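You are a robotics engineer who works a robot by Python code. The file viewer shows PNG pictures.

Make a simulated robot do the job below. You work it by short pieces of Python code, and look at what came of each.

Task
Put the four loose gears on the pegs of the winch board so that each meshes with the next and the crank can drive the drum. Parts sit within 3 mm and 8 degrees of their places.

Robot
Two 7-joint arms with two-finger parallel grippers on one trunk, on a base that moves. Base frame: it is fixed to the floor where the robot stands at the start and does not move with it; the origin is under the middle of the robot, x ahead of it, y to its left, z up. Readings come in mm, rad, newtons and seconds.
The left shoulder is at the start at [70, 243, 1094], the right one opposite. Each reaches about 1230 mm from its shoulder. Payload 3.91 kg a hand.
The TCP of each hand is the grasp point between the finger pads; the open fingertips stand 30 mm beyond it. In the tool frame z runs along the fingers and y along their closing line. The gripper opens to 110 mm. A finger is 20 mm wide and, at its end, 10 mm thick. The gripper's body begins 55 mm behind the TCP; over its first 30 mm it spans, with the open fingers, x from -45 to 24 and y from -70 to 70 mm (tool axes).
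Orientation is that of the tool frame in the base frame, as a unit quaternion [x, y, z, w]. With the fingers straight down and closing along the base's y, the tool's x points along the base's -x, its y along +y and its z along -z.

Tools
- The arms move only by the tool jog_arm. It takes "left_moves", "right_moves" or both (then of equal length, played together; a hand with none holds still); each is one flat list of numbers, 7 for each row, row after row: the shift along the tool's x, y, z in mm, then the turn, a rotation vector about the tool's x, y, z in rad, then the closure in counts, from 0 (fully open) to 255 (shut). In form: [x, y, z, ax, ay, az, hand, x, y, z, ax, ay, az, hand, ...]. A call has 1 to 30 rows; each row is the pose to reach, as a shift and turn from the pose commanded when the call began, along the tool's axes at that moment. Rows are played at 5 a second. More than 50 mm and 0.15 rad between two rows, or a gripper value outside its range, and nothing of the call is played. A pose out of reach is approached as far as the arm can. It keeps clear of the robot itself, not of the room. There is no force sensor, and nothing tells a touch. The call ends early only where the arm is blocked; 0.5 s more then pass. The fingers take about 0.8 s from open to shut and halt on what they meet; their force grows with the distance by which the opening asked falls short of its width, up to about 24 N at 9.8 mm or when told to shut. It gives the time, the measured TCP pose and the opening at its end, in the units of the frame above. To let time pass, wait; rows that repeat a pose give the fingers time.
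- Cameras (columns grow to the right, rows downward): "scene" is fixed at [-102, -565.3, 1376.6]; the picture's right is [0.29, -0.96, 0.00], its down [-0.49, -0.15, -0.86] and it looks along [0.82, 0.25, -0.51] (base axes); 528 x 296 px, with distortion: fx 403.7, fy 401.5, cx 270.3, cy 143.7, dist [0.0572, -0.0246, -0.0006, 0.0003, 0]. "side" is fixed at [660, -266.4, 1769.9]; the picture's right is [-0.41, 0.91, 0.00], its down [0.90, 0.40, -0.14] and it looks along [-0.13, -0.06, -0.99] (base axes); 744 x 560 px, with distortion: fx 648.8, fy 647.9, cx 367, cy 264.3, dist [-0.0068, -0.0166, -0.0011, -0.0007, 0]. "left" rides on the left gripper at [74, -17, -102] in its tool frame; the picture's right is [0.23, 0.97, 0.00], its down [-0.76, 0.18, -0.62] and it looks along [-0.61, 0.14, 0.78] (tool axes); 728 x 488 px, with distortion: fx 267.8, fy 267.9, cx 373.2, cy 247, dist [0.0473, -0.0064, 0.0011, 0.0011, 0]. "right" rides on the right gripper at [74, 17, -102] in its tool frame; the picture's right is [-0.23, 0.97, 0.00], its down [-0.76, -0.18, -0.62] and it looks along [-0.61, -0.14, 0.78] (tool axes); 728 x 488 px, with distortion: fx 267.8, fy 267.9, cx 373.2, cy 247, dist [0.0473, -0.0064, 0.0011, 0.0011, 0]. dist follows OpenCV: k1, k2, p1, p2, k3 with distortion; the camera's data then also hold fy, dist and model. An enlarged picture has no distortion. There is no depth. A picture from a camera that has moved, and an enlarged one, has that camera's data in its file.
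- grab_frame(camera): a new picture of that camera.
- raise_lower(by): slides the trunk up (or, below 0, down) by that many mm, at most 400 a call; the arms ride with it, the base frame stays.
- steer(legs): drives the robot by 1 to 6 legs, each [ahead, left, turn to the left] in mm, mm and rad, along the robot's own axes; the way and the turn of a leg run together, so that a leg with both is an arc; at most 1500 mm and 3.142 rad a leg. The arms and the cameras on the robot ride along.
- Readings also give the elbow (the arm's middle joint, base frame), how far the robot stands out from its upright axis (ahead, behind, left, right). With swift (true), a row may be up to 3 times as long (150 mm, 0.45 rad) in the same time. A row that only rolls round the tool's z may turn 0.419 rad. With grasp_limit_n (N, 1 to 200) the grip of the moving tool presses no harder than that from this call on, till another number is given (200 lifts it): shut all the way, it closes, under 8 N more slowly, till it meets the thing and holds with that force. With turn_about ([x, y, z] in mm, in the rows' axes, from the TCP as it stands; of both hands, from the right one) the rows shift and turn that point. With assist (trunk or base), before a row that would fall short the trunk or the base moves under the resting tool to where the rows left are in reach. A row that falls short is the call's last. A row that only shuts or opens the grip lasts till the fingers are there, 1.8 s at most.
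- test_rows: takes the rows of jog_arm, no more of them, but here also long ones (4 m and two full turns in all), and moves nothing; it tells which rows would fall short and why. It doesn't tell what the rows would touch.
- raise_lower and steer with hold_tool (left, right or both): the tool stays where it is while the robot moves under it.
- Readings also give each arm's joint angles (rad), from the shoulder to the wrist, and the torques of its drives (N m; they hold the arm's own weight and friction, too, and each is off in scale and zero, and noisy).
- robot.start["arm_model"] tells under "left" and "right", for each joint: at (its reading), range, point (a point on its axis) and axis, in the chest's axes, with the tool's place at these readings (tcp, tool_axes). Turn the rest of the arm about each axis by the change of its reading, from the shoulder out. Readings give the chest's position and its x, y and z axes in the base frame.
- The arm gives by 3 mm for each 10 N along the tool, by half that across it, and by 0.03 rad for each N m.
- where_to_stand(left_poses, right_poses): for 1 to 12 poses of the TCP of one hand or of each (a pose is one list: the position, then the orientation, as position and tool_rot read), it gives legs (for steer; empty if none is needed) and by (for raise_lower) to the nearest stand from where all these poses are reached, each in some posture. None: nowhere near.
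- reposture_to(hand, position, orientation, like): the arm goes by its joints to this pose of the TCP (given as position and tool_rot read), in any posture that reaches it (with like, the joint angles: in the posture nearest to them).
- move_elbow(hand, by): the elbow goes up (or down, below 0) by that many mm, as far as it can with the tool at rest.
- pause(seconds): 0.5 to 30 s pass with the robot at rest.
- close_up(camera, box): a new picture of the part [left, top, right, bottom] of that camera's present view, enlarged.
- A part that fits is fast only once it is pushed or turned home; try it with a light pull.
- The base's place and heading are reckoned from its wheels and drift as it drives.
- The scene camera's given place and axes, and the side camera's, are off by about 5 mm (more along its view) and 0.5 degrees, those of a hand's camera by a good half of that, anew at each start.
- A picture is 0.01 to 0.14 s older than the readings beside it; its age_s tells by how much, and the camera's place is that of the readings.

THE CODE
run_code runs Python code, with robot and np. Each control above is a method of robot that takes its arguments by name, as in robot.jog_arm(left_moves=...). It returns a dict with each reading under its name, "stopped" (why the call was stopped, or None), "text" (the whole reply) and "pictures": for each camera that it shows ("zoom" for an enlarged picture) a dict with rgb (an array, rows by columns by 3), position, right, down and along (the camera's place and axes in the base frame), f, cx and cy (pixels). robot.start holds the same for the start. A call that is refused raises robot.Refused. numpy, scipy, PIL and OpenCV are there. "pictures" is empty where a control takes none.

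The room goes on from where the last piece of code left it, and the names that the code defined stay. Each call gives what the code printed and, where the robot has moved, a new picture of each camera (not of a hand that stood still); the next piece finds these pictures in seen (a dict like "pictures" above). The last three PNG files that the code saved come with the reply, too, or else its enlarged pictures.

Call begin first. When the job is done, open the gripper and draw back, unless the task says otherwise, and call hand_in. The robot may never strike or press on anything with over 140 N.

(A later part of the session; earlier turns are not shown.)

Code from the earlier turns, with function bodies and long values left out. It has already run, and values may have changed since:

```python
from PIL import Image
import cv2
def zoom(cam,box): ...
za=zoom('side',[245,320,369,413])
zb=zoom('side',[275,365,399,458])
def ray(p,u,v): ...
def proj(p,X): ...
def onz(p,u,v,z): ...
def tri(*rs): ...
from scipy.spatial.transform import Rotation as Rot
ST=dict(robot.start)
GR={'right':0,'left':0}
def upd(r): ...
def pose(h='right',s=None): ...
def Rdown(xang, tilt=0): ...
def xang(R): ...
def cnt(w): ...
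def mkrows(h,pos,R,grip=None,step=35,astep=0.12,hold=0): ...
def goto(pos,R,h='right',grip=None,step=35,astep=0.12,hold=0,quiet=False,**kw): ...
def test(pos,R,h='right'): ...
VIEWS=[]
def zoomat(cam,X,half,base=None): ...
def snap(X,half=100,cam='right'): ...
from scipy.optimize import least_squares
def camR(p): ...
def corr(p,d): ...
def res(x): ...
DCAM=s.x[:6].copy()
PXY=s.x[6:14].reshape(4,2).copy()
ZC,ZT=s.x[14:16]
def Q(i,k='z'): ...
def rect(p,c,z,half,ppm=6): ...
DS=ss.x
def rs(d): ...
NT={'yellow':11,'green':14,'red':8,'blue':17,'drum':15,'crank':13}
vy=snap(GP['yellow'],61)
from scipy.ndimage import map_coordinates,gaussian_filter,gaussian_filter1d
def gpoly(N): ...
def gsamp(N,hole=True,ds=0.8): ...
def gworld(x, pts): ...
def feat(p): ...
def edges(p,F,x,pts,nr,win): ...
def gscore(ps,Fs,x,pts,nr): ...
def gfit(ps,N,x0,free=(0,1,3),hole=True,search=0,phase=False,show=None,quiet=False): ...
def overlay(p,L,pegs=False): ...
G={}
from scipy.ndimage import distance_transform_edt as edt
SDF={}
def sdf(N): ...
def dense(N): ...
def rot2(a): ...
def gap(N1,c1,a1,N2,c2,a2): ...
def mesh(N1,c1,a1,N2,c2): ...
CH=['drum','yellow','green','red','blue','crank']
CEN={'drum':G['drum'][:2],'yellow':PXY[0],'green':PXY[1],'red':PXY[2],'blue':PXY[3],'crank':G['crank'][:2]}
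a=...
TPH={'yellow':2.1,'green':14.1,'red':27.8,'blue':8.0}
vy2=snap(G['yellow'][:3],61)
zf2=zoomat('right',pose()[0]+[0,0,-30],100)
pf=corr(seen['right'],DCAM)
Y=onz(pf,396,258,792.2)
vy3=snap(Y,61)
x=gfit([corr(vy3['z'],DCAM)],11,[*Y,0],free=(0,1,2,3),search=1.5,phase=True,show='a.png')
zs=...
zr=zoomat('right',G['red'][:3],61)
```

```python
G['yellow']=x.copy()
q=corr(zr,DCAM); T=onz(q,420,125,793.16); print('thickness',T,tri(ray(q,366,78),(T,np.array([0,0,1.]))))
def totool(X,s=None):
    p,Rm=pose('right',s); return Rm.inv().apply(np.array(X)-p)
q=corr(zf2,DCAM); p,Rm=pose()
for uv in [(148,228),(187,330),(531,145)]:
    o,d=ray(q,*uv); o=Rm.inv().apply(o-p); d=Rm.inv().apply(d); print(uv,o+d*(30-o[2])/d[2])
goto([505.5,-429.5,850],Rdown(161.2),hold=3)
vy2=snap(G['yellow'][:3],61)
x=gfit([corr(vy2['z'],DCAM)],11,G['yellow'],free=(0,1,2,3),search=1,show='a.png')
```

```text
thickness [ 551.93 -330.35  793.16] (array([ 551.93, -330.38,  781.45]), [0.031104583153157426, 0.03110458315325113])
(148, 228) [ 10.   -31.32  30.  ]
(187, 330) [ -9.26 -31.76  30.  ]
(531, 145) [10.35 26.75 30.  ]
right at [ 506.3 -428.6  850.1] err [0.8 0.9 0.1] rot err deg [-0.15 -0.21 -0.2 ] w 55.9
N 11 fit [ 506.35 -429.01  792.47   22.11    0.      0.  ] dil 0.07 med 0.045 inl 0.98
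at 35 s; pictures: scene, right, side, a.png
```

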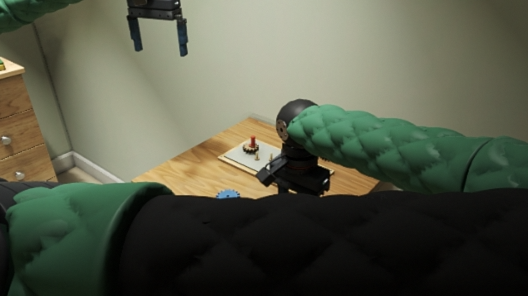

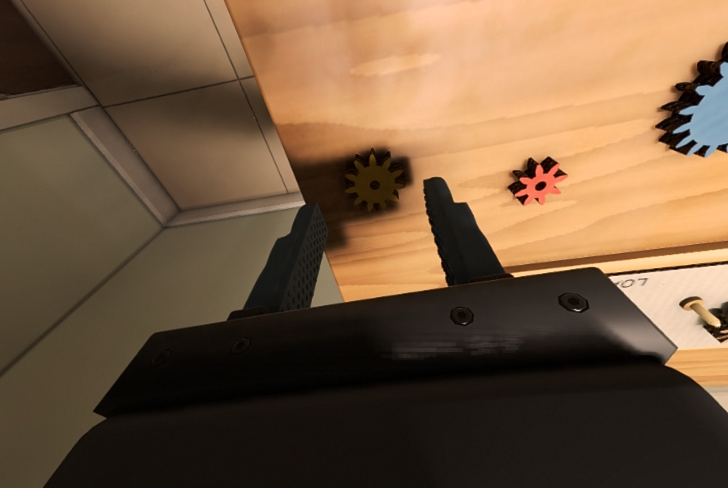

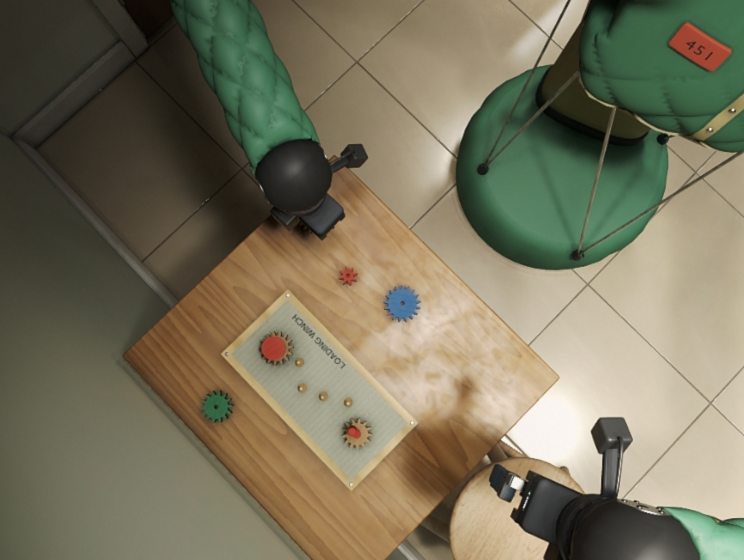

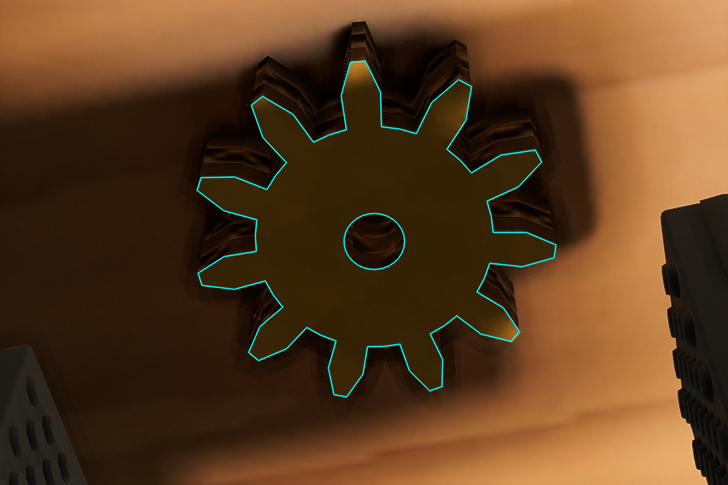

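```python
G['yellow']=x.copy()
Rg=Rdown(161.2)
tp=np.r_[x[:2],814.0]+Rg.apply([0,2.0,0])
goto(tp+[0,0,6],Rg,step=12,hold=2)
goto(tp,Rg,step=4,hold=2)
v=snap(G['yellow'][:3],75)
x=gfit([corr(v['z'],DCAM)],11,G['yellow'],free=(0,1,2,3),search=1,show='a.png')
print(totool(x[:3]))
```

```text
right at [ 506.  -429.1  819.8] err [-0.99 -1.98 -0.2 ] rot err deg [-0.15 -0.21 -0.2 ] w 55.9
right at [ 506.7 -427.2  814.5] err [-0.29 -0.08  0.5 ] rot err deg [0.06 0.34 0.27] w 55.9
N 11 fit [ 505.87 -428.77  792.66   22.04    0.      0.  ] dil 0.06 med 0.042 inl 0.99
[ 0.16 -1.74 21.85]
at 38 s; pictures: scene, right, side, a.png
```

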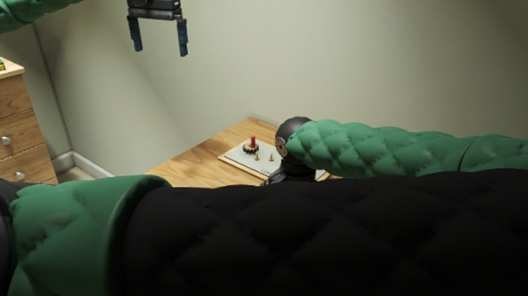

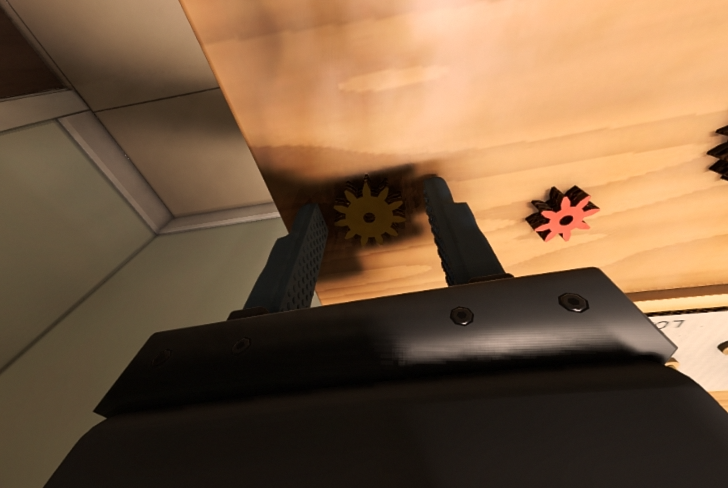

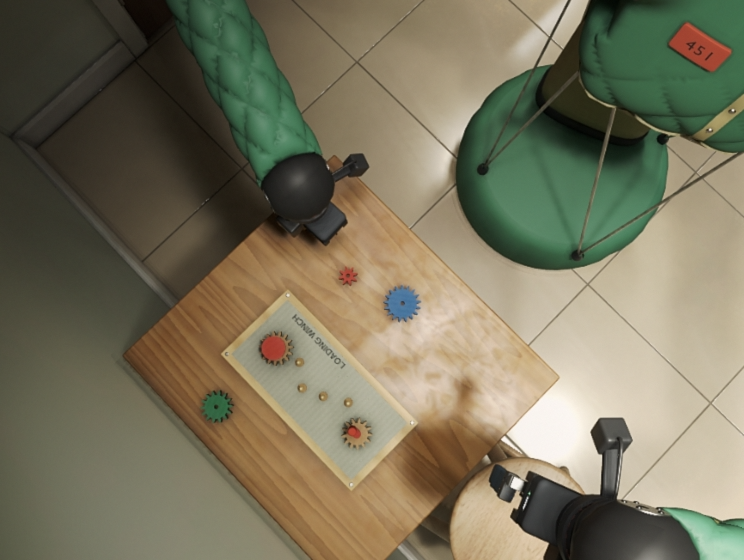

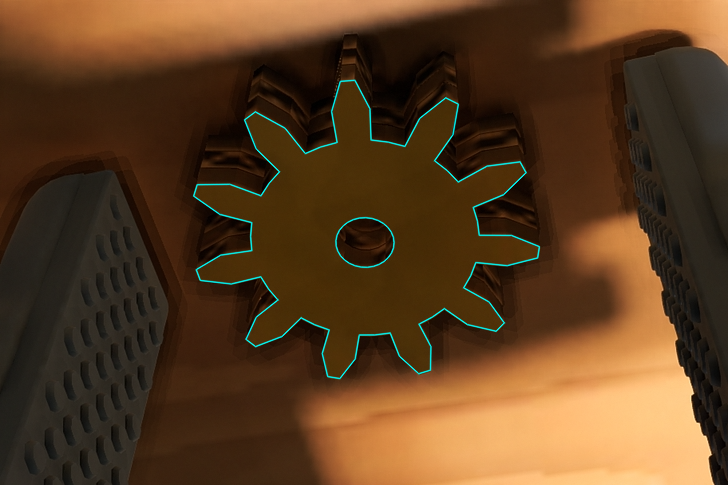

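```python
def rel(rows,h='right',**kw):
    r=upd(robot.jog_arm(**{h+'_moves':[float(x) for row in rows for x in row]},**kw)); GR[h]=rows[-1][6]
    p,Rm=pose(h); print('now',p,'xang %.2f'%xang(Rm),'w',ST[h+'_width']); return r
def grip(c,n=2,**kw): return rel([[0,0,0,0,0,0,c]]*n,**kw)
# nominal camera mount in tool frame, from stored views
Ms=[];ps_=[]
for v in VIEWS+[vy,vy2,vy3]:
    p,Rm=pose('right',v['st']); Ms.append(Rm.inv().as_matrix()@camR(v['z'])); ps_.append(Rm.inv().apply(v['z']['position']-p))
MCT=Rot.from_matrix(Ms).mean(); PCT=np.mean(ps_,0); print(PCT,np.std(ps_,0))
def toolpose(p):
    Rm=Rot.from_matrix(camR(p))*MCT.inv(); return np.array(p['position'])-Rm.apply(PCT),Rm
def inhand(name,x0,free=(0,1,2,3,4,5),show='a.png',half=None):
    half=half or {'yellow':70,'red':61,'green':85,'blue':100}[name]
    v=snap(x0[:3],half); q=corr(v['z'],DCAM)
    x=gfit([q],NT[name],x0,free=(0,1,2,3),search=1.4,quiet=True)
    x=gfit([q],NT[name],x,free=free,show=show)
    p,Rm=toolpose(v['z'])
    Rg=Rot.from_rotvec(np.radians([x[4],x[5],0]))*Rot.from_euler('z',x[3],degrees=True)
    H=(Rm.inv().apply(x[:3]-p),Rm.inv()*Rg)
    print('in hand',H[0],'axis',H[1].apply([0,0,1])*57.3,'phase-xang %.2f'%((x[3]-xang(Rm))%(360/NT[name])))
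    return H,x
def heldx(H,pr=None):
    p,Rm=pr or pose(); Rg=Rm*H[1]; zax=Rg.apply([0,0,1]); tv=np.cross([0,0,1],zax)
    ph=(Rot.from_rotvec(-tv)*Rg).as_euler('zyx',degrees=True)[0]
    return np.r_[p+Rm.apply(H[0]),ph,np.degrees(tv[:2])]
grip(cnt(42)); grip(255,3)
H,x=inhand('yellow',x,show='b.png')
p,Rm=pose()
goto(p+[0,0,40],Rg,step=15,hold=2)
H,x=inhand('yellow',heldx(H))
```

```text
[  74.14   17.16 -101.71] [0.72 1.05 0.65]
now [ 506.2 -425.1  814.6] xang 161.47 w 41.8
now [ 505.7 -425.9  814. ] xang 161.36 w 37.6
N 11 fit [ 508.58 -429.73  784.67   21.98   -1.45   -0.5 ] dil -0.01 med 0.122 inl 0.65
in hand [-2.95 -3.24 31.49] axis [  1.17   0.98 -57.28] phase-xang 24.18
right at [ 507.1 -426.3  853.8] err [ 1.4 -0.4 -0.2] rot err deg [ 0.11 -0.02  0.16] w 37.6
N 11 fit [ 507.25 -428.31  825.14   21.9    -1.16   -2.  ] dil 0.06 med 0.069 inl 0.82
in hand [-1.82 -0.49 30.4 ] axis [  2.22   0.49 -57.26] phase-xang 24.19
at 41 s; pictures: scene, right, side, b.png, a.png
```

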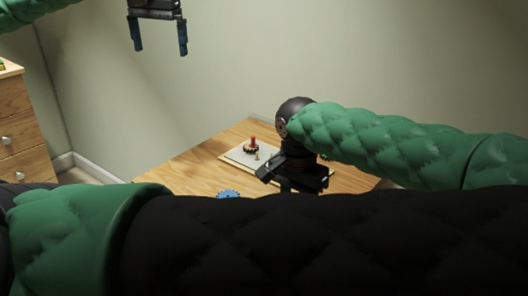

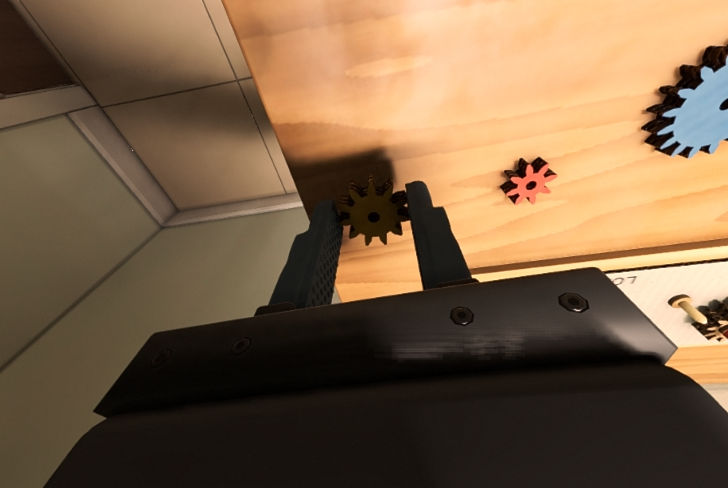

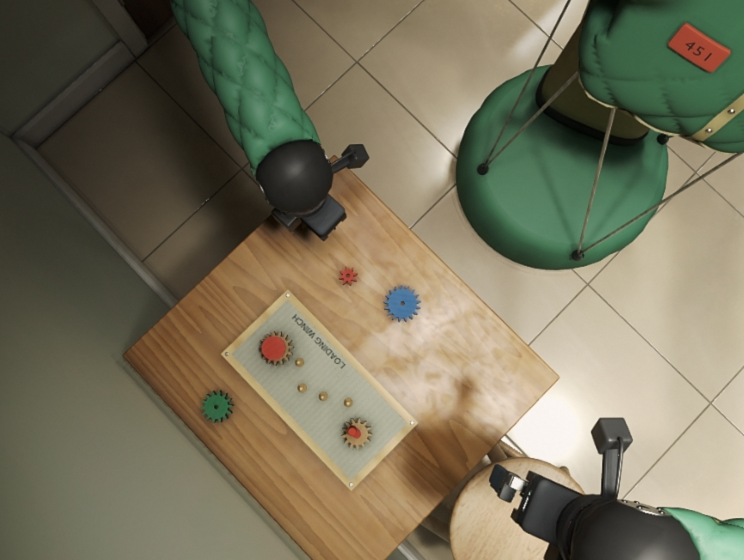

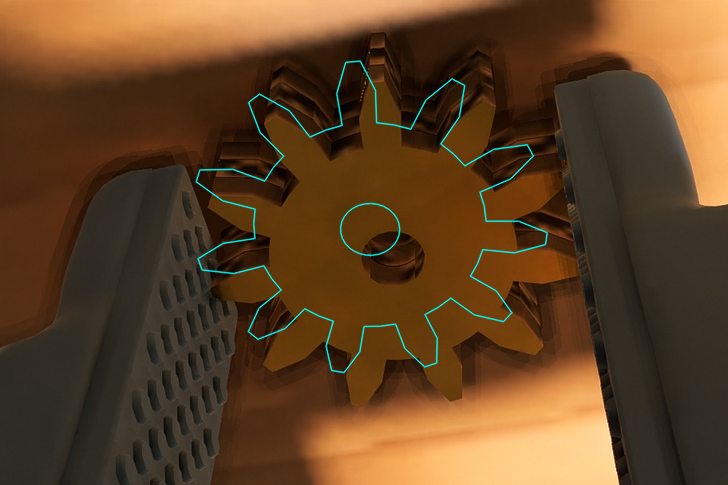

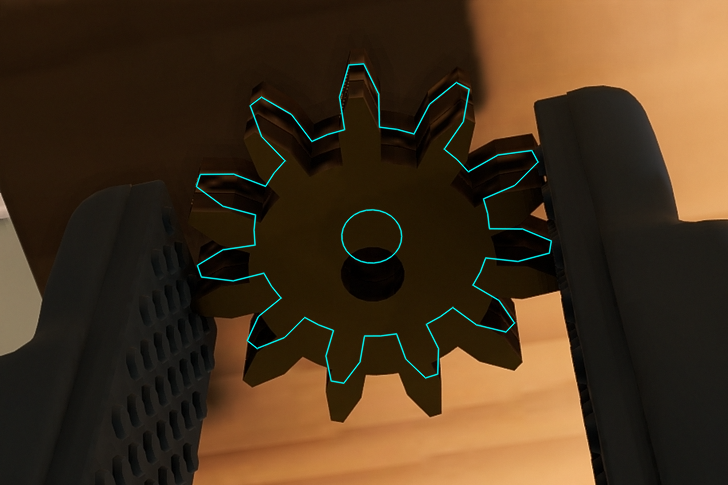

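```python
def coarse(p,N,x,search=3.5,phr=0):
    x=np.array(x,float)
    im=gaussian_filter(p['rgb'].astype(float),(1.5,1.5,0))+1.5; ch=im/im.sum(2,keepdims=True); Hh,Ww=im.shape[:2]
    def smp(A,xx,q):
        uv=proj(p,gworld(xx,q)); return A[np.clip(uv[:,1].round().astype(int),0,Hh-1),np.clip(uv[:,0].round().astype(int),0,Ww-1)]
    a=np.linspace(0,6.28,60); r=(3.25+1.5*N-3.75)/2
    ref=np.median(smp(ch,x,r*np.c_[np.cos(a),np.sin(a)]),0)
    L=np.exp(-0.5*(np.linalg.norm(ch-ref,axis=2)/0.035)**2)
    pts,nr=gsamp(N); best=(-9,x)
    for rng,stp in ((search,.7),(.6,.2)):
        c=best[1]; g=np.arange(-rng,rng+.01,stp)
        for dx in g:
            for dy in g:
                for ph in (np.linspace(-phr,phr,9)*(1 if stp>.5 else .25) if phr else [0]):
                    y=c+[dx,dy,0,ph,0,0]; sc=(smp(L,y,pts-.5*nr)-smp(L,y,pts+.5*nr)).mean()
                    if sc>best[0]: best=(sc,y)
    return best[1],best[0]
_gfit_src=None
def gfit2(ps,N,x0,free,hole=True,wins=(.4,.3,.3,.25),quiet=False):
    pts,nr=gsamp(N,hole); Fs=[feat(p) for p in ps]; x=np.array(x0,float); free=list(free); dil=0.04
    for win in wins:
        obs=[]
        for p,F in zip(ps,Fs):
            t,w=edges(p,F,x,pts,nr,win)
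            uv=proj(p,gworld(x,pts+t[:,None]*nr)); uv2=proj(p,gworld(x,pts+t[:,None]*nr+0.1*np.c_[-nr[:,1],nr[:,0]])); uv3=proj(p,gworld(x,pts+(t[:,None]+.1)*nr))
            tg=uv2-uv; nn=np.c_[tg[:,1],-tg[:,0]]; nn/=((uv3-uv)*nn).sum(1)[:,None]*10
            obs.append((p,uv,nn,w))
        def rr(y):
            xx=x.copy(); xx[free]=y[:-1]
            W=gworld(xx,pts+y[-1]*nr)
            return np.concatenate([((proj(p,W)-uv)*nn).sum(1)*w for p,uv,nn,w in obs]+[[(y[-1]-.04)*.5]])
        so=least_squares(rr,np.r_[x[free],dil],loss='cauchy',f_scale=0.1)
        x[free]=so.x[:-1]; dil=so.x[-1]
    w=np.concatenate([o[3] for o in obs]); rsd=so.fun[:-1][w>.5]
    if not quiet: print('N',N,'fit',x,'dil %.2f med %.3f inl %.2f'%(dil,np.median(abs(rsd)),(abs(rsd)<.2).mean()))
    return x
def bright(im): return (255*(im/255.)**0.6).astype(np.uint8)
def cur(cam='right'):
    p=robot.grab_frame(camera=cam)['pictures'][cam]; pp,Rm=toolpose(p)
    ST['right_position']=pp; ST['right_tool_rot']=Rm.as_quat(); return p
def inhand(name,H0,free=(0,1,2,3,4,5),show='a.png',half=None,phr=0):
    half=half or {'yellow':70,'red':61,'green':85,'blue':100}[name]
    pf=cur(); x0=heldx(H0); z=zoomat('right',x0[:3],half,pf); q=corr(z,DCAM); x0=heldx(H0,toolpose(z))
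    x,sc=coarse(q,NT[name],x0,phr=phr)
    x=gfit2([q],NT[name],x,free)
    if show:
        q2=dict(q); q2['rgb']=bright(q['rgb']); Image.fromarray(overlay(q2,[(NT[name],x)])).save(show)
    p,Rm=toolpose(z)
    Rg=Rot.from_rotvec(np.radians([x[4],x[5],0]))*Rot.from_euler('z',x[3],degrees=True)
    H=(Rm.inv().apply(x[:3]-p),Rm.inv()*Rg)
    print('score %.2f in hand'%sc,H[0],'axis',H[1].apply([0,0,1])*57.3,'phase-xang %.2f'%((x[3]-xang(Rm))%(360/NT[name])))
    return H,x
PCT=np.array([74.,17,-102])
# better mount estimate with the robot at rest
r=upd(robot.pause(seconds=1)); pf=robot.grab_frame(camera='right')['pictures']['right']; p,Rm=pose()
print(Rm.inv().apply(pf['position']-p), np.degrees((Rot.from_matrix(Rm.inv().as_matrix()@camR(pf))*MCT.inv()).as_rotvec()))
H0=(np.array([0,-1.5,21.4]),Rdown(161.3).inv()*Rot.from_euler('z',22.0,degrees=True))
H,x=inhand('yellow',H0)
H,x=inhand('yellow',H0,free=(0,1,2,3),show=None)
```

```text
[  75.32   15.96 -103.34] [ 0.09 -0.08  0.01]
N 11 fit [ 506.38 -427.71  834.28   22.09   -0.13   -0.42] dil 0.01 med 0.041 inl 0.96
score 0.89 in hand [-1.01 -0.33 20.9 ] axis [  0.37   0.01 -57.3 ] phase-xang 24.38
N 11 fit [ 506.25 -427.62  834.55   22.04   -0.     -0.07] dil 0.01 med 0.039 inl 0.96
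score 0.89 in hand [-0.86 -0.29 20.63] axis [ -0.    0.  -57.3] phase-xang 24.32
at 42 s; pictures: scene, side, a.png
```

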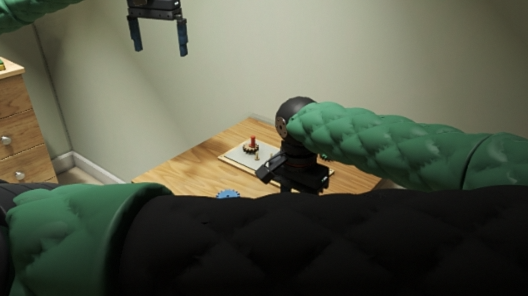

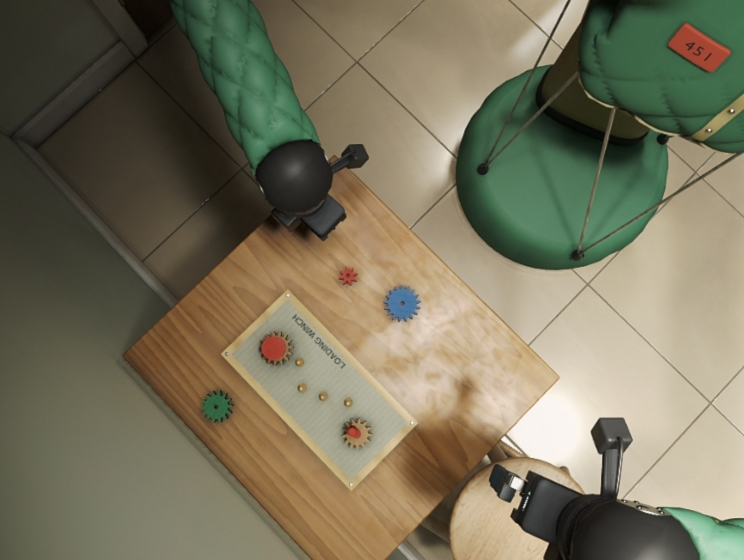

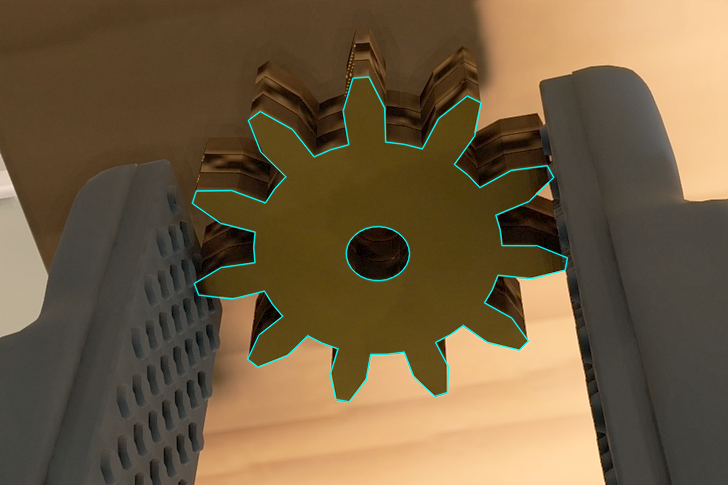

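```python
SEATED={'drum':G['drum'].copy(),'crank':G['crank'].copy()}
OCC={}   # peg index -> name
RCOL=6.9
def circ(c,z,r,n):
    a=np.linspace(0,2*np.pi,n,endpoint=False); nn=np.c_[np.cos(a),np.sin(a),0*a]
    return np.r_[c[:2],z]+r*nn,nn
def boardmodel(use_seated=('drum','crank')):
    P=[];Nn=[];T=[]
    for i,c in enumerate(PXY):
        if i not in OCC:
            p,n=circ(c,ZC,RCOL,60); P.append(p);Nn.append(n);T+=[i]*len(p)
        p,n=circ(c,ZT,1.4,16); P.append(p);Nn.append(n);T+=[10+i]*len(p)
    for k,nm in enumerate(use_seated):
        x=SEATED[nm]; pts,nr=gsamp(NT[nm],False,1.2); p=gworld(x,pts); P.append(p); Nn.append(gworld(x,pts+nr)-p); T+=[20+k]*len(p)
    return np.vstack(P),np.vstack(Nn),np.array(T)
def visible(P,o,tool=None,width=None,held=None):
    d=o-P; d/=np.linalg.norm(d,axis=1)[:,None]; ts=np.arange(1.0,170,1.0)
    X=P[:,None,:]+ts[None,:,None]*d[:,None,:]; hid=np.zeros(X.shape[:2],bool)
    def cyl(c,r,z0,z1): return (np.hypot(X[...,0]-c[0],X[...,1]-c[1])<r)&(X[...,2]>z0)&(X[...,2]<z1)
    for c in PXY: hid|=cyl(c,3.6,ZC,ZT-.2)
    hid|=cyl(G['drum'],18.5,830,835)|cyl(G['drum'],13,810.5,831)|cyl((766,-242.3),7.5,810.5,845)
    for nm,x in SEATED.items(): hid|=cyl(x,1.5*NT[nm]+3,ZC,807.5)
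    if held is not None:
        x,N=held; hid|=cyl(x,1.5*N+3.5,x[2]-12.5,x[2]+.5)
    if tool is not None:
        Y=tool[1].inv().apply((X-tool[0]).reshape(-1,3)).reshape(X.shape); ay=abs(Y[...,1])
        hid|=(abs(Y[...,0])<12)&(ay>width/2-2)&(ay<width/2+np.where(Y[...,2]>10,14,24))&(Y[...,2]<32)&(Y[...,2]>-56)
        hid|=(Y[...,0]<27)&(Y[...,0]>-47)&(ay<72)&(Y[...,2]<-53)
    return ~hid.any(1)
def edges3(p,F,P,Nn,win):
    ts=np.linspace(-win-.3,win+.3,41)
    uv=proj(p,(P[:,None,:]+ts[None,:,None]*Nn[:,None,:]).reshape(-1,3)); Hh,Wd=F.shape[:2]
    ok=((uv[:,0]>1)&(uv[:,0]<Wd-2)&(uv[:,1]>1)&(uv[:,1]<Hh-2)).reshape(len(P),-1).all(1)
    I=np.stack([map_coordinates(F[...,c],[uv[:,1],uv[:,0]],order=1,mode='nearest') for c in range(3)],-1).reshape(len(P),len(ts),3)
    Gr=np.linalg.norm(np.gradient(I,ts,axis=1),axis=2)
    j=np.clip((Gr*np.exp(-0.5*(ts/win)**2)).argmax(1),1,len(ts)-2); ii=np.arange(len(P))
    a,b,c=Gr[ii,j-1],Gr[ii,j],Gr[ii,j+1]
    t=ts[j]+np.clip(0.5*(a-c)/(a-2*b+c-1e-9),-1,1)*(ts[1]-ts[0])
    w=np.clip(b/1.0,0,1)*ok
    E=P+t[:,None]*Nn; uv=proj(p,E); tg=proj(p,E+.1*np.cross([0,0,1],Nn))-uv; nn=np.c_[tg[:,1],-tg[:,0]]; nn/=((proj(p,E+.1*Nn)-uv)*nn).sum(1)[:,None]*10
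    return uv,nn,w,t
def boardfit(zs,width=None,held=None,use=('drum','crank'),show=None,search=1.5,quiet=False):
    qs=[corr(z,DCAM) for z in zs]; Fs=[feat(q) for q in qs]
    P,Nn,T=boardmodel(use); vis=visible(P,qs[0]['position'],toolpose(zs[0]),width or ST['right_width'],held); P,Nn,T=P[vis],Nn[vis],T[vis]
    best=(-1,None); g=np.arange(-search,search+.01,.25); M=camR(qs[0])
    for dx in g:
        for dy in g:
            sc=0
            for q,F in zip(qs,Fs):
                a=proj(q,P+[dx,dy,0]-.3*Nn).round().astype(int); b=proj(q,P+[dx,dy,0]+.3*Nn).round().astype(int)
                ok=(np.minimum(a,b).min(1)>=0)&(np.maximum(a,b)[:,0]<F.shape[1])&(np.maximum(a,b)[:,1]<F.shape[0]); a=a[ok];b=b[ok]
                sc+=np.minimum(np.linalg.norm(F[a[:,1],a[:,0]]-F[b[:,1],b[:,0]],axis=1),.6).sum()
            if sc>best[0]: best=(sc,np.array([dx,dy,0]))
    d=np.r_[M.T@-best[1],0,0,0]
    for win in (.5,.4,.3,.3):
        obs=[edges3(corr(q,d),F,P,Nn,win) for q,F in zip(qs,Fs)]
        def rr(y): 
            r=np.concatenate([((proj(corr(q,y),P)-o[0])*o[1]).sum(1)*o[2] for q,o in zip(qs,obs)])/.15
            return np.r_[np.sign(r)*np.sqrt(np.log1p(r*r))*.5,y[:3]/.6,y[3:]/.002]
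        d=least_squares(rr,d,x_scale=[1,1,1,.005,.005,.005]).x
    w=np.concatenate([o[2] for o in obs]); t=np.concatenate([o[3] for o in obs]); TT=np.tile(T,len(qs))
    if not quiet: print('board: d',M@d[:3],np.degrees(d[3:]),'n',(w>.5).sum(),'med %.3f'%np.median(abs(t[w>.5])),{int(k):(int(((TT==k)&(w>.5)).sum()),round(float(np.median(t[(TT==k)&(w>.5)])),2)) for k in np.unique(TT[w>.5])})
    if show:
        ims=[]
        for q in qs:
            q2=corr(q,d); im=np.ascontiguousarray(bright(q['rgb']))
            for u,v in proj(q2,P):
                if abs(u)<3000 and abs(v)<3000: cv2.circle(im,(int(u*16),int(v*16)),12,(0,255,255),-1,cv2.LINE_AA,4)
            ims.append(im)
        hh=max(i.shape[0] for i in ims)
        Image.fromarray(np.hstack([np.pad(i,((0,hh-i.shape[0]),(0,0),(0,0))) for i in ims])).save(show)
    return d
for i in range(9): boardfit([VIEWS[i]['z']],110,show='b.png' if i==3 else None)
def placepose(H,c,ztop,phase,N,xa0):
    # tool pose that holds the gear level at c with the given phase, tool x near xa0
    best=None
    for k in range(N):
        Rm=Rot.from_euler('z',phase+k*360/N,degrees=True)*H[1].inv(); e=abs((xang(Rm)-xa0+180)%360-180)
        if best is None or e<best[0]: best=(e,Rm)
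    Rm=best[1]; return np.r_[c[:2],ztop]-Rm.apply(H[0]),Rm
tp,Rp=placepose(H,PXY[0],ZT+12+12,TPH['yellow'],11,76); print(tp,xang(Rp))
goto([520,-420,915],Rdown(161))
goto([tp[0],tp[1],915],Rp,hold=1)
cur(); goto(tp,Rp,step=15,hold=2)
```

```text
board: d [ 0.21  0.47 -0.21] [ 0.07  0.05 -0.  ] n 291 med 0.078 {0: (36, -0.04), 1: (24, -0.01), 2: (37, -0.06), 3: (46, -0.03), 10: (13, 0.03), 11: (9, -0.09), 12: (13, -0.14), 13: (13, -0.04), 20: (62, 0.1), 21: (38, 0.12)}
board: d [-0.17 -0.11 -0.15] [ 0.01 -0.03 -0.02] n 270 med 0.048 {0: (38, -0.03), 1: (38, -0.0), 2: (38, -0.03), 3: (36, -0.03), 10: (11, 0.02), 11: (9, 0.14), 12: (16, -0.02), 13: (13, -0.03), 20: (63, 0.08), 21: (8, 0.07)}
board: d [-0.03 -0.34 -0.04] [ 0.05  0.06 -0.05] n 288 med 0.058 {0: (46, -0.03), 1: (38, -0.03), 2: (43, -0.06), 3: (46, -0.03), 10: (10, 0.02), 11: (13, -0.06), 12: (16, 0.01), 13: (15, -0.02), 20: (61, 0.04)}
board: d [ 0.41  0.35 -0.26] [-0.03  0.02 -0.01] n 302 med 0.060 {0: (40, 0.01), 1: (35, -0.03), 2: (47, -0.03), 3: (48, -0.01), 10: (13, -0.01), 11: (14, 0.03), 12: (12, 0.02), 13: (12, -0.03), 20: (35, 0.08), 21: (46, 0.07)}
board: d [-0.06 -0.05 -0.6 ] [ 0.1  -0.   -0.04] n 239 med 0.076 {0: (43, -0.07), 1: (36, -0.05), 2: (47, -0.03), 3: (47, -0.02), 10: (16, 0.02), 11: (16, -0.02), 12: (11, -0.03), 13: (9, -0.03), 21: (14, 0.12)}
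board: d [0.08 0.11 0.36] [ 0.01  0.04 -0.1 ] n 328 med 0.078 {0: (47, -0.02), 1: (41, -0.03), 2: (40, -0.03), 3: (43, -0.04), 10: (12, 0.06), 11: (14, 0.02), 12: (16, -0.04), 13: (11, 0.03), 20: (53, 0.07), 21: (51, 0.11)}
board: d [-0.52  0.45  0.58] [ 0.09  0.02 -0.06] n 327 med 0.064 {0: (45, -0.03), 1: (50, 0.0), 2: (35, 0.0), 3: (42, -0.07), 10: (12, 0.09), 11: (14, 0.03), 12: (16, 0.0), 13: (16, 0.01), 20: (60, 0.08), 21: (37, 0.06)}
board: d [ 0.8  -0.35 -0.46] [0.03 0.08 0.1 ] n 261 med 0.067 {0: (30, -0.03), 1: (32, -0.03), 2: (29, -0.03), 3: (34, 0.0), 10: (11, 0.03), 11: (12, -0.01), 12: (11, -0.01), 13: (11, -0.06), 20: (70, 0.08), 21: (21, 0.06)}
board: d [-0.43 -0.83  0.66] [-0.01 -0.05 -0.12] n 322 med 0.047 {0: (39, 0.02), 1: (48, -0.03), 2: (48, -0.03), 3: (49, -0.03), 10: (11, 0.01), 11: (10, -0.03), 12: (9, -0.03), 13: (12, 0.02), 20: (37, 0.16), 21: (59, 0.07)}
[ 711.08 -352.69  860.76] 75.95823003936425
right at [ 520.  -419.3  914.9] err [ 0.   0.7 -0.1] rot err deg [ 0.09 -0.13 -0.23] w 37.6
right at [ 711.3 -349.9  915.6] err [0.22 2.79 0.6 ] rot err deg [0.27 0.21 0.23] w 37.6
right at [ 710.7 -354.   861.6] err [-0.38 -1.31  0.84] rot err deg [ 0.12 -0.34 -0.18] w 37.6
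at 47 s; pictures: scene, right, side, b.png
```

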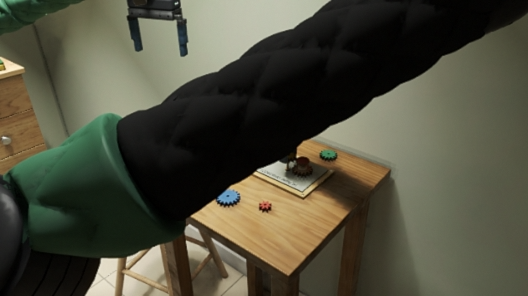

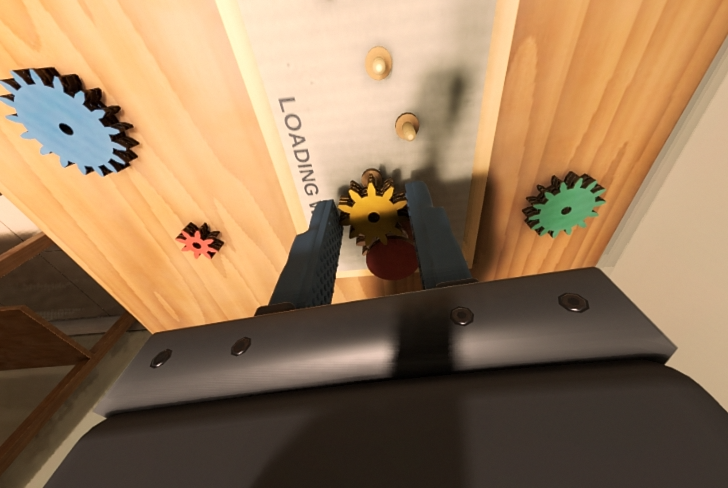

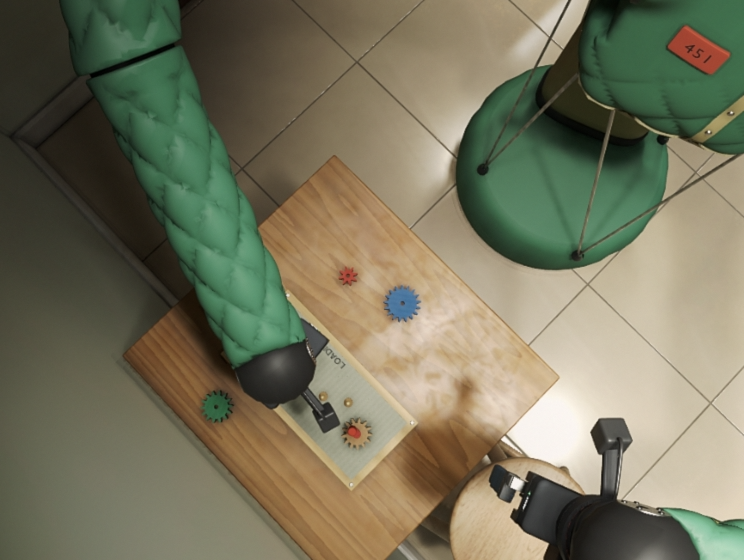

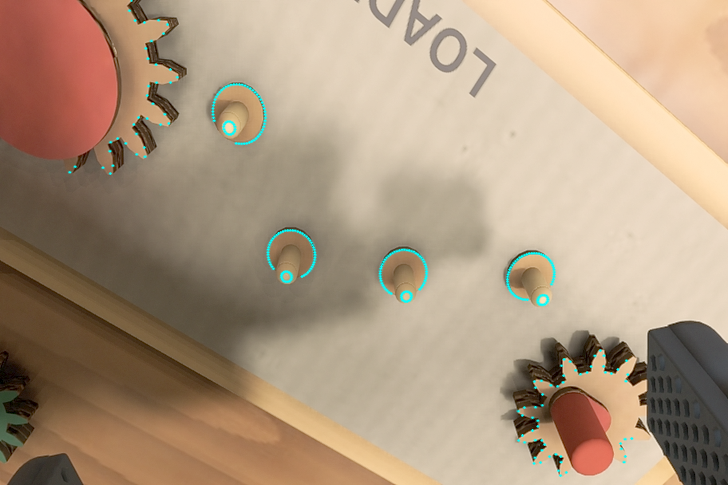

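```python
def measure(name,H0,targets,use=('drum','crank'),show=True,half=None,free=(0,1,2,3,4,5),phr=0):
    half=half or {'yellow':70,'red':61,'green':85,'blue':100}[name]
    pf=cur(); x0=heldx(H0); zg=zoomat('right',x0[:3],half,pf)
    zs=[zoomat('right',X,hf,pf) for X,hf in targets]
    assert all(np.allclose(z['position'],zg['position']) for z in zs),'pose changed'
    tp_=toolpose(zg); x0=heldx(H0,tp_); q=corr(zg,DCAM)
    x,sc=coarse(q,NT[name],x0,search=2.1,phr=phr); x=gfit2([q],NT[name],x,free,quiet=True)
    Rg=Rot.from_rotvec(np.radians([x[4],x[5],0]))*Rot.from_euler('z',x[3],degrees=True)
    Hm=(tp_[1].inv().apply(x[:3]-tp_[0]),tp_[1].inv()*Rg)
    d=boardfit(zs,held=(x,NT[name]),use=use,show='b.png' if show else None)
    qc=corr(q,d); dR=Rot.from_matrix(camR(qc)@camR(q).T)
    tpc=(qc['position']+dR.apply(tp_[0]-q['position']),dR*tp_[1])
    xb=heldx(Hm,tpc); i=CH.index(name)-1; N=NT[name]
    ax=(tpc[1]*Hm[1]).apply([0,0,1]); bot=xb[:3]-12*ax
    dph=(xb[3]-TPH[name]+180/N)%(360/N)-180/N
    print('score %.2f in hand'%sc,Hm[0],'| bottom-peg xy',bot[:2]-PXY[i],'bottom z %.2f (tip %.1f, seat %.1f)'%(bot[2],ZT,ZC),'dphase %.2f'%dph,'tilt',xb[4:],'tcp',tpc[0])
    if show:
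        q2=dict(qc); q2['rgb']=bright(q['rgb']); Image.fromarray(overlay(q2,[(N,xb)])).save('a.png')
    return dict(H=Hm,tool=tpc,x=xb,bot=bot,dph=dph,err=bot[:2]-PXY[i],zs=zs,zg=zg,d=d)
TG=[([742,-300,800],95),([715,-350,800],95)]
m=measure('yellow',H,TG)
```

```text
board: d [ 0.61 -0.24 -0.8 ] [0.1  0.07 0.01] n 192 med 0.099 {0: (18, -0.29), 1: (82, -0.07), 2: (60, -0.02), 11: (16, -0.03), 12: (16, -0.02)}
score 0.62 in hand [-1.29 -0.39 21.32] | bottom-peg xy [ 0.09 -2.58] bottom z 826.89 (tip 816.1, seat 797.1) dphase -0.16 tilt [-0.27 -0.19] tcp [ 711.24 -354.86  860.21]
at 47 s; pictures: b.png, a.png
```

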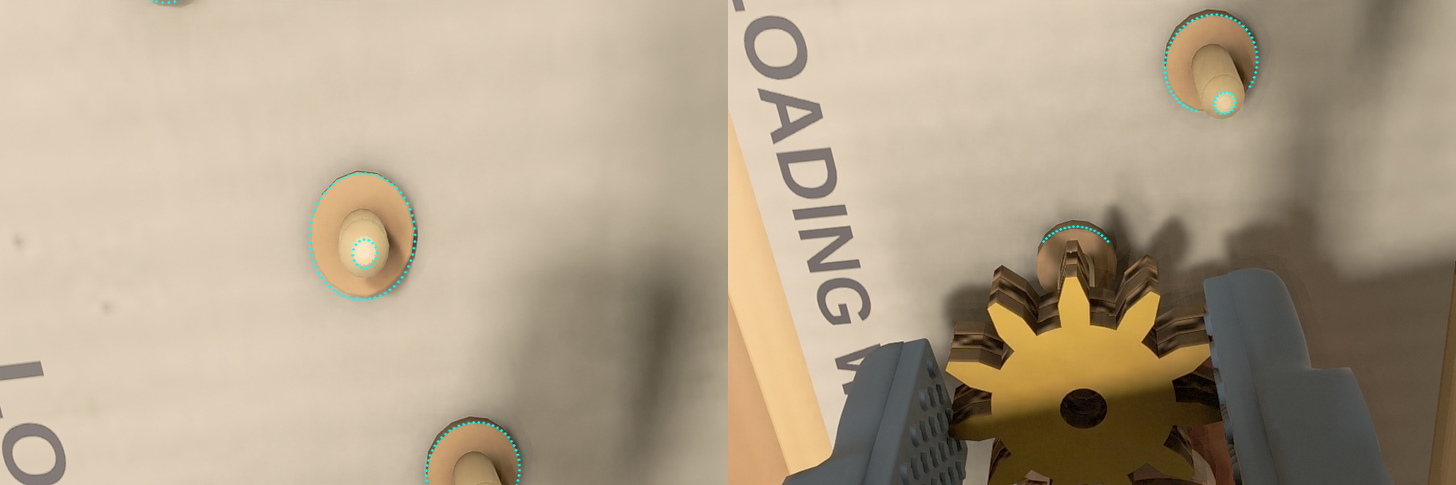

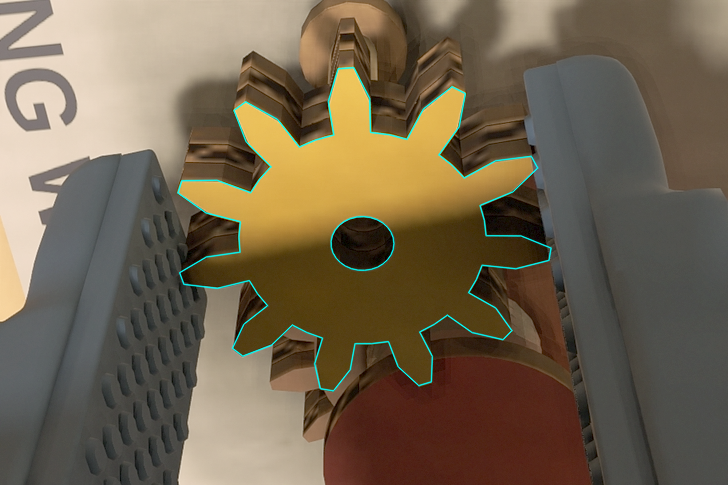

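```python
def nudge(dxyz,dyaw=0,step=3,hold=3,tilt=(0,0),g=None,lat_first=True):
    p,Rm=pose(); dxyz=np.array(dxyz,float); g=GR['right'] if g is None else g
    rv=Rm.inv().apply(np.radians([tilt[0],tilt[1],dyaw])); rows=[]
    if lat_first:
        if np.hypot(*dxyz[:2])>0 or dyaw: rows+=[[*Rm.inv().apply([dxyz[0],dxyz[1],0]),*rv,g]]*2
        n=int(np.ceil(abs(dxyz[2])/step))
        rows+=[[*Rm.inv().apply([dxyz[0],dxyz[1],dxyz[2]*i/n]),*rv,g] for i in range(1,n+1)]
    else:
        n=max(1,int(np.ceil(np.linalg.norm(dxyz)/step)))
        rows+=[[*Rm.inv().apply(dxyz*i/n),*(rv*i/n),g] for i in range(1,n+1)]
    rows+=[rows[-1]]*hold
    return rel(rows)
nudge([-m['err'][0],-m['err'][1],818.2-m['bot'][2]],-m['dph'])
TG=[([742,-318,800],110),([715,-350,800],95)]
m=measure('yellow',H,TG)
```

```text
now [ 711.5 -351.8  850.6] xang 75.78 w 37.6
board: d [-0.33 -0.64  0.09] [-0.02  0.02  0.  ] n 198 med 0.102 {1: (88, -0.1), 2: (60, -0.11), 11: (32, -0.02), 12: (16, 0.02), 20: (2, 0.49)}
score 0.59 in hand [-1.45 -0.44 21.58] | bottom-peg xy [-0.26 -0.78] bottom z 817.39 (tip 816.1, seat 797.1) dphase -0.21 tilt [-0.36 -0.04] tcp [ 711.04 -352.89  850.97]
at 49 s; pictures: scene, right, side, b.png, a.png
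```

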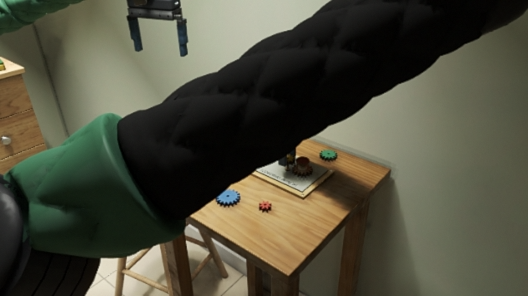

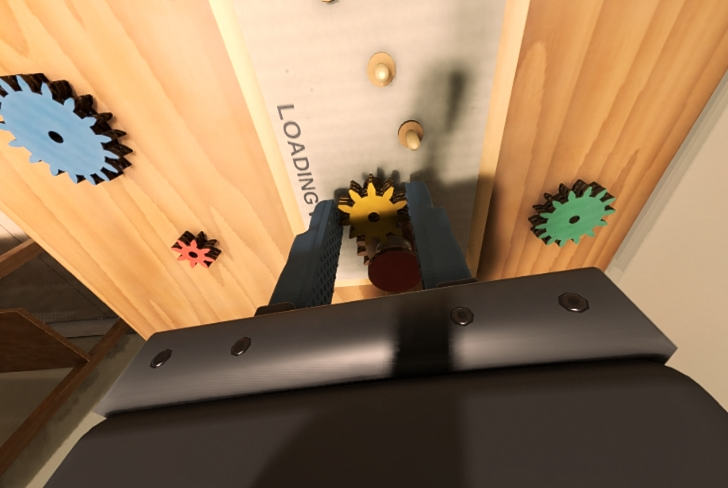

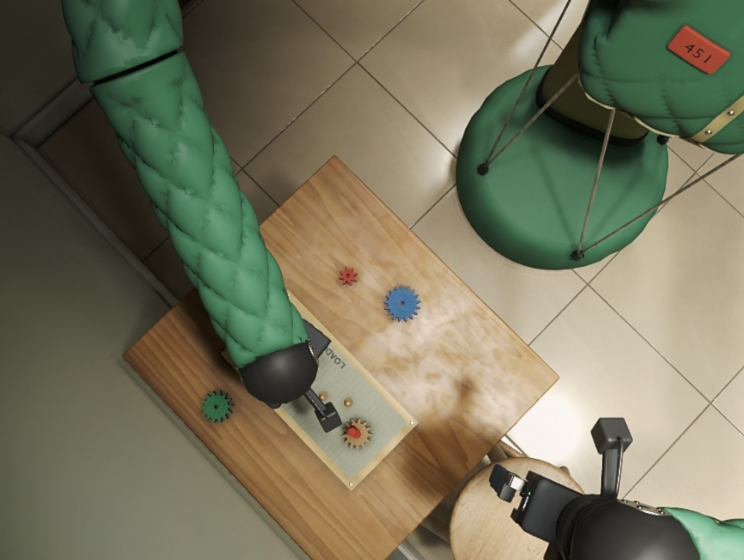

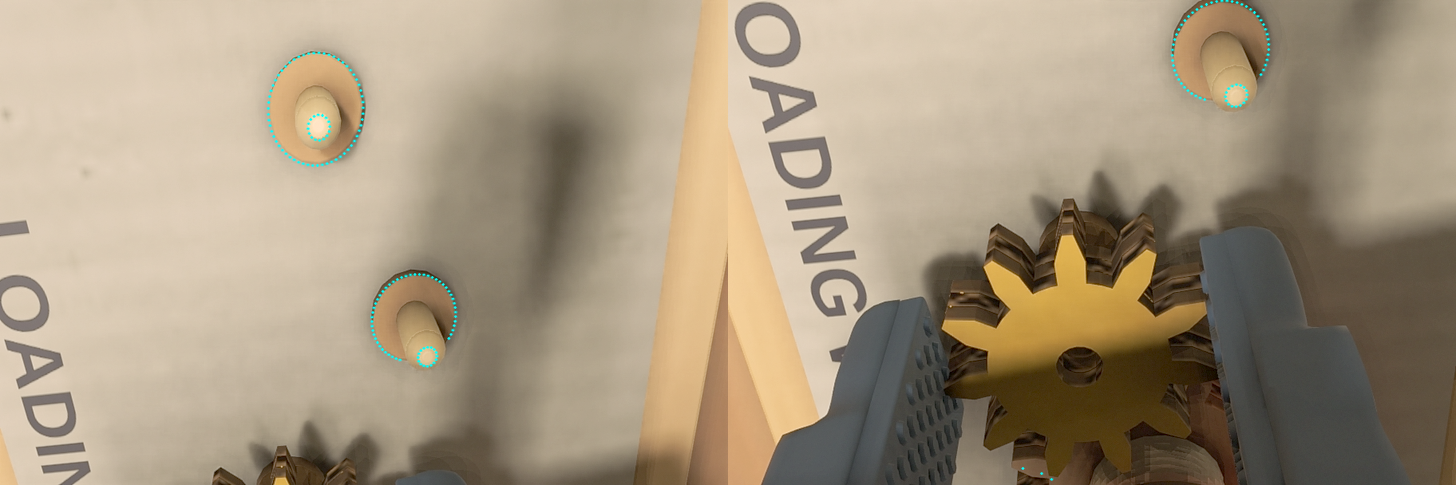

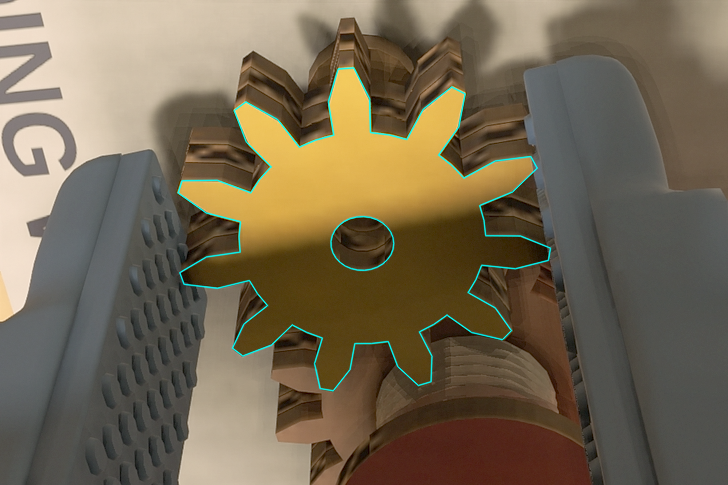

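```python
print(ST['right_joint torques'])
nudge([0.25,0.6,-6.5],0.2,step=1.5)
print(ST['right_joint torques'])
m=measure('yellow',H,TG)
```

```text
[36.48, 20.58, 19.36, -2.5, -0.02, -0.11, 0.12]
now [ 710.4 -351.9  844.6] xang 76.35 w 37.6
[36.2, 19.08, 18.64, -5.01, -0.71, 0.15, 0.16]
board: d [ 0.09 -0.82  0.22] [-0.01  0.06 -0.04] n 203 med 0.105 {1: (86, -0.12), 2: (60, -0.07), 11: (32, -0.05), 12: (16, 0.01), 20: (9, 0.22)}
score 0.55 in hand [-1.38 -0.44 21.47] | bottom-peg xy [ 0.2  -0.54] bottom z 811.48 (tip 816.1, seat 797.1) dphase 0.33 tilt [-0.52  0.12] tcp [ 711.59 -352.61  844.95]
at 51 s; pictures: scene, right, side, b.png, a.png
```

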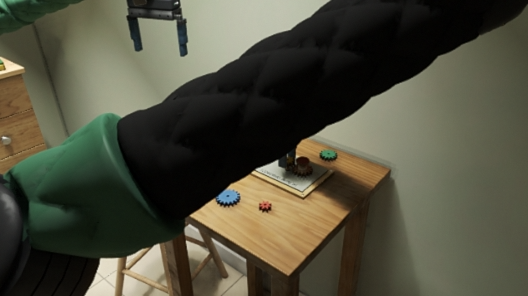

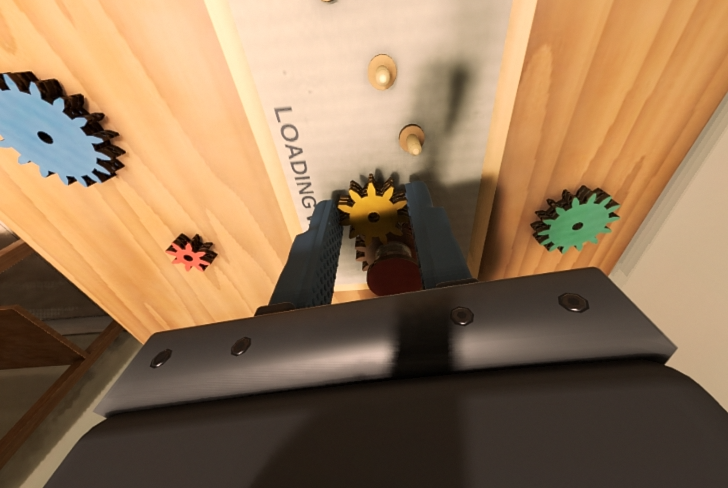

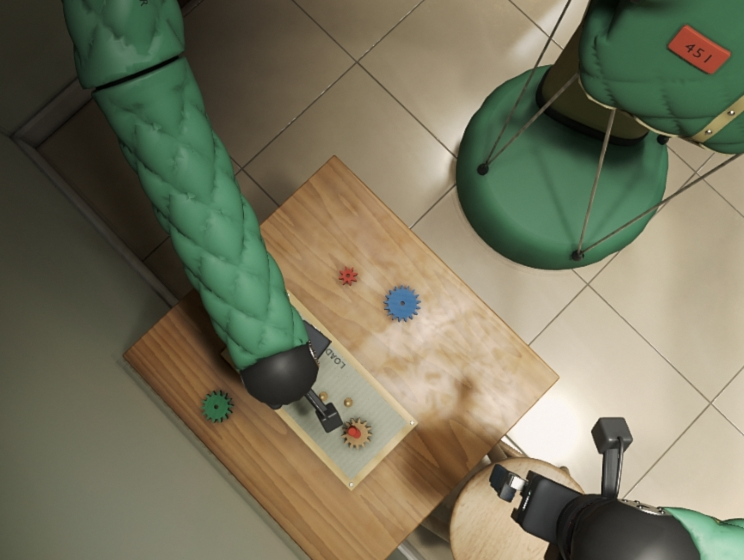

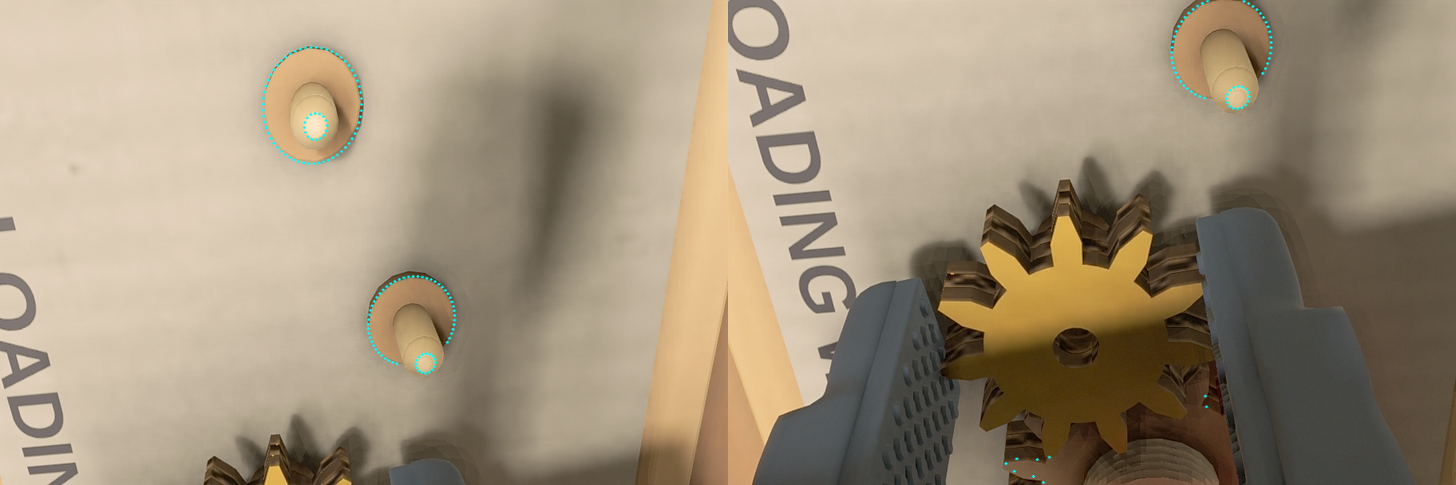

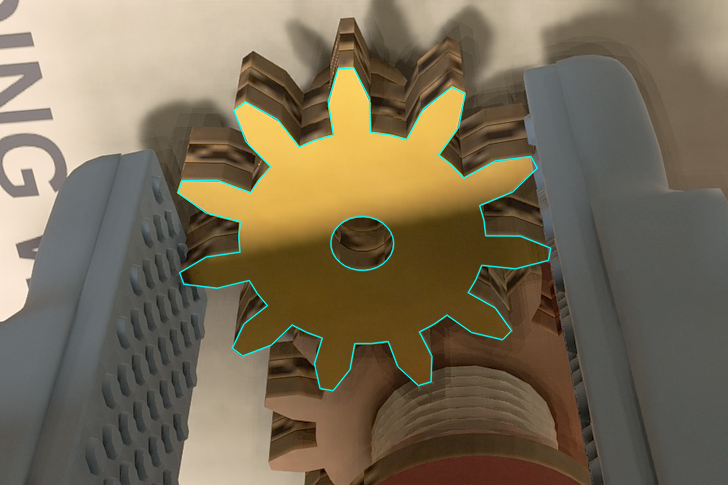

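```python
nudge([-0.1,0.3,-9],-0.1,step=1.5)
print(ST['right_joint torques'])
m=measure('yellow',H,TG)
```

```text
now [ 711.9 -352.1  835.3] xang 76.35 w 37.6
[37.12, 19.6, 18.71, -2.15, 0.0, -0.01, 0.2]
board: d [ 1.22 -0.57 -0.05] [ 0.05  0.13 -0.01] n 219 med 0.097 {1: (86, -0.1), 2: (60, -0.09), 10: (15, -0.12), 11: (32, -0.06), 12: (16, -0.02), 20: (10, 0.03)}
score 0.47 in hand [-1.39 -0.4  21.49] | bottom-peg xy [ 0.17 -0.4 ] bottom z 801.70 (tip 816.1, seat 797.1) dphase 0.37 tilt [-0.5  -0.26] tcp [ 711.34 -352.44  835.19]
at 53 s; pictures: scene, right, side, b.png, a.png
```

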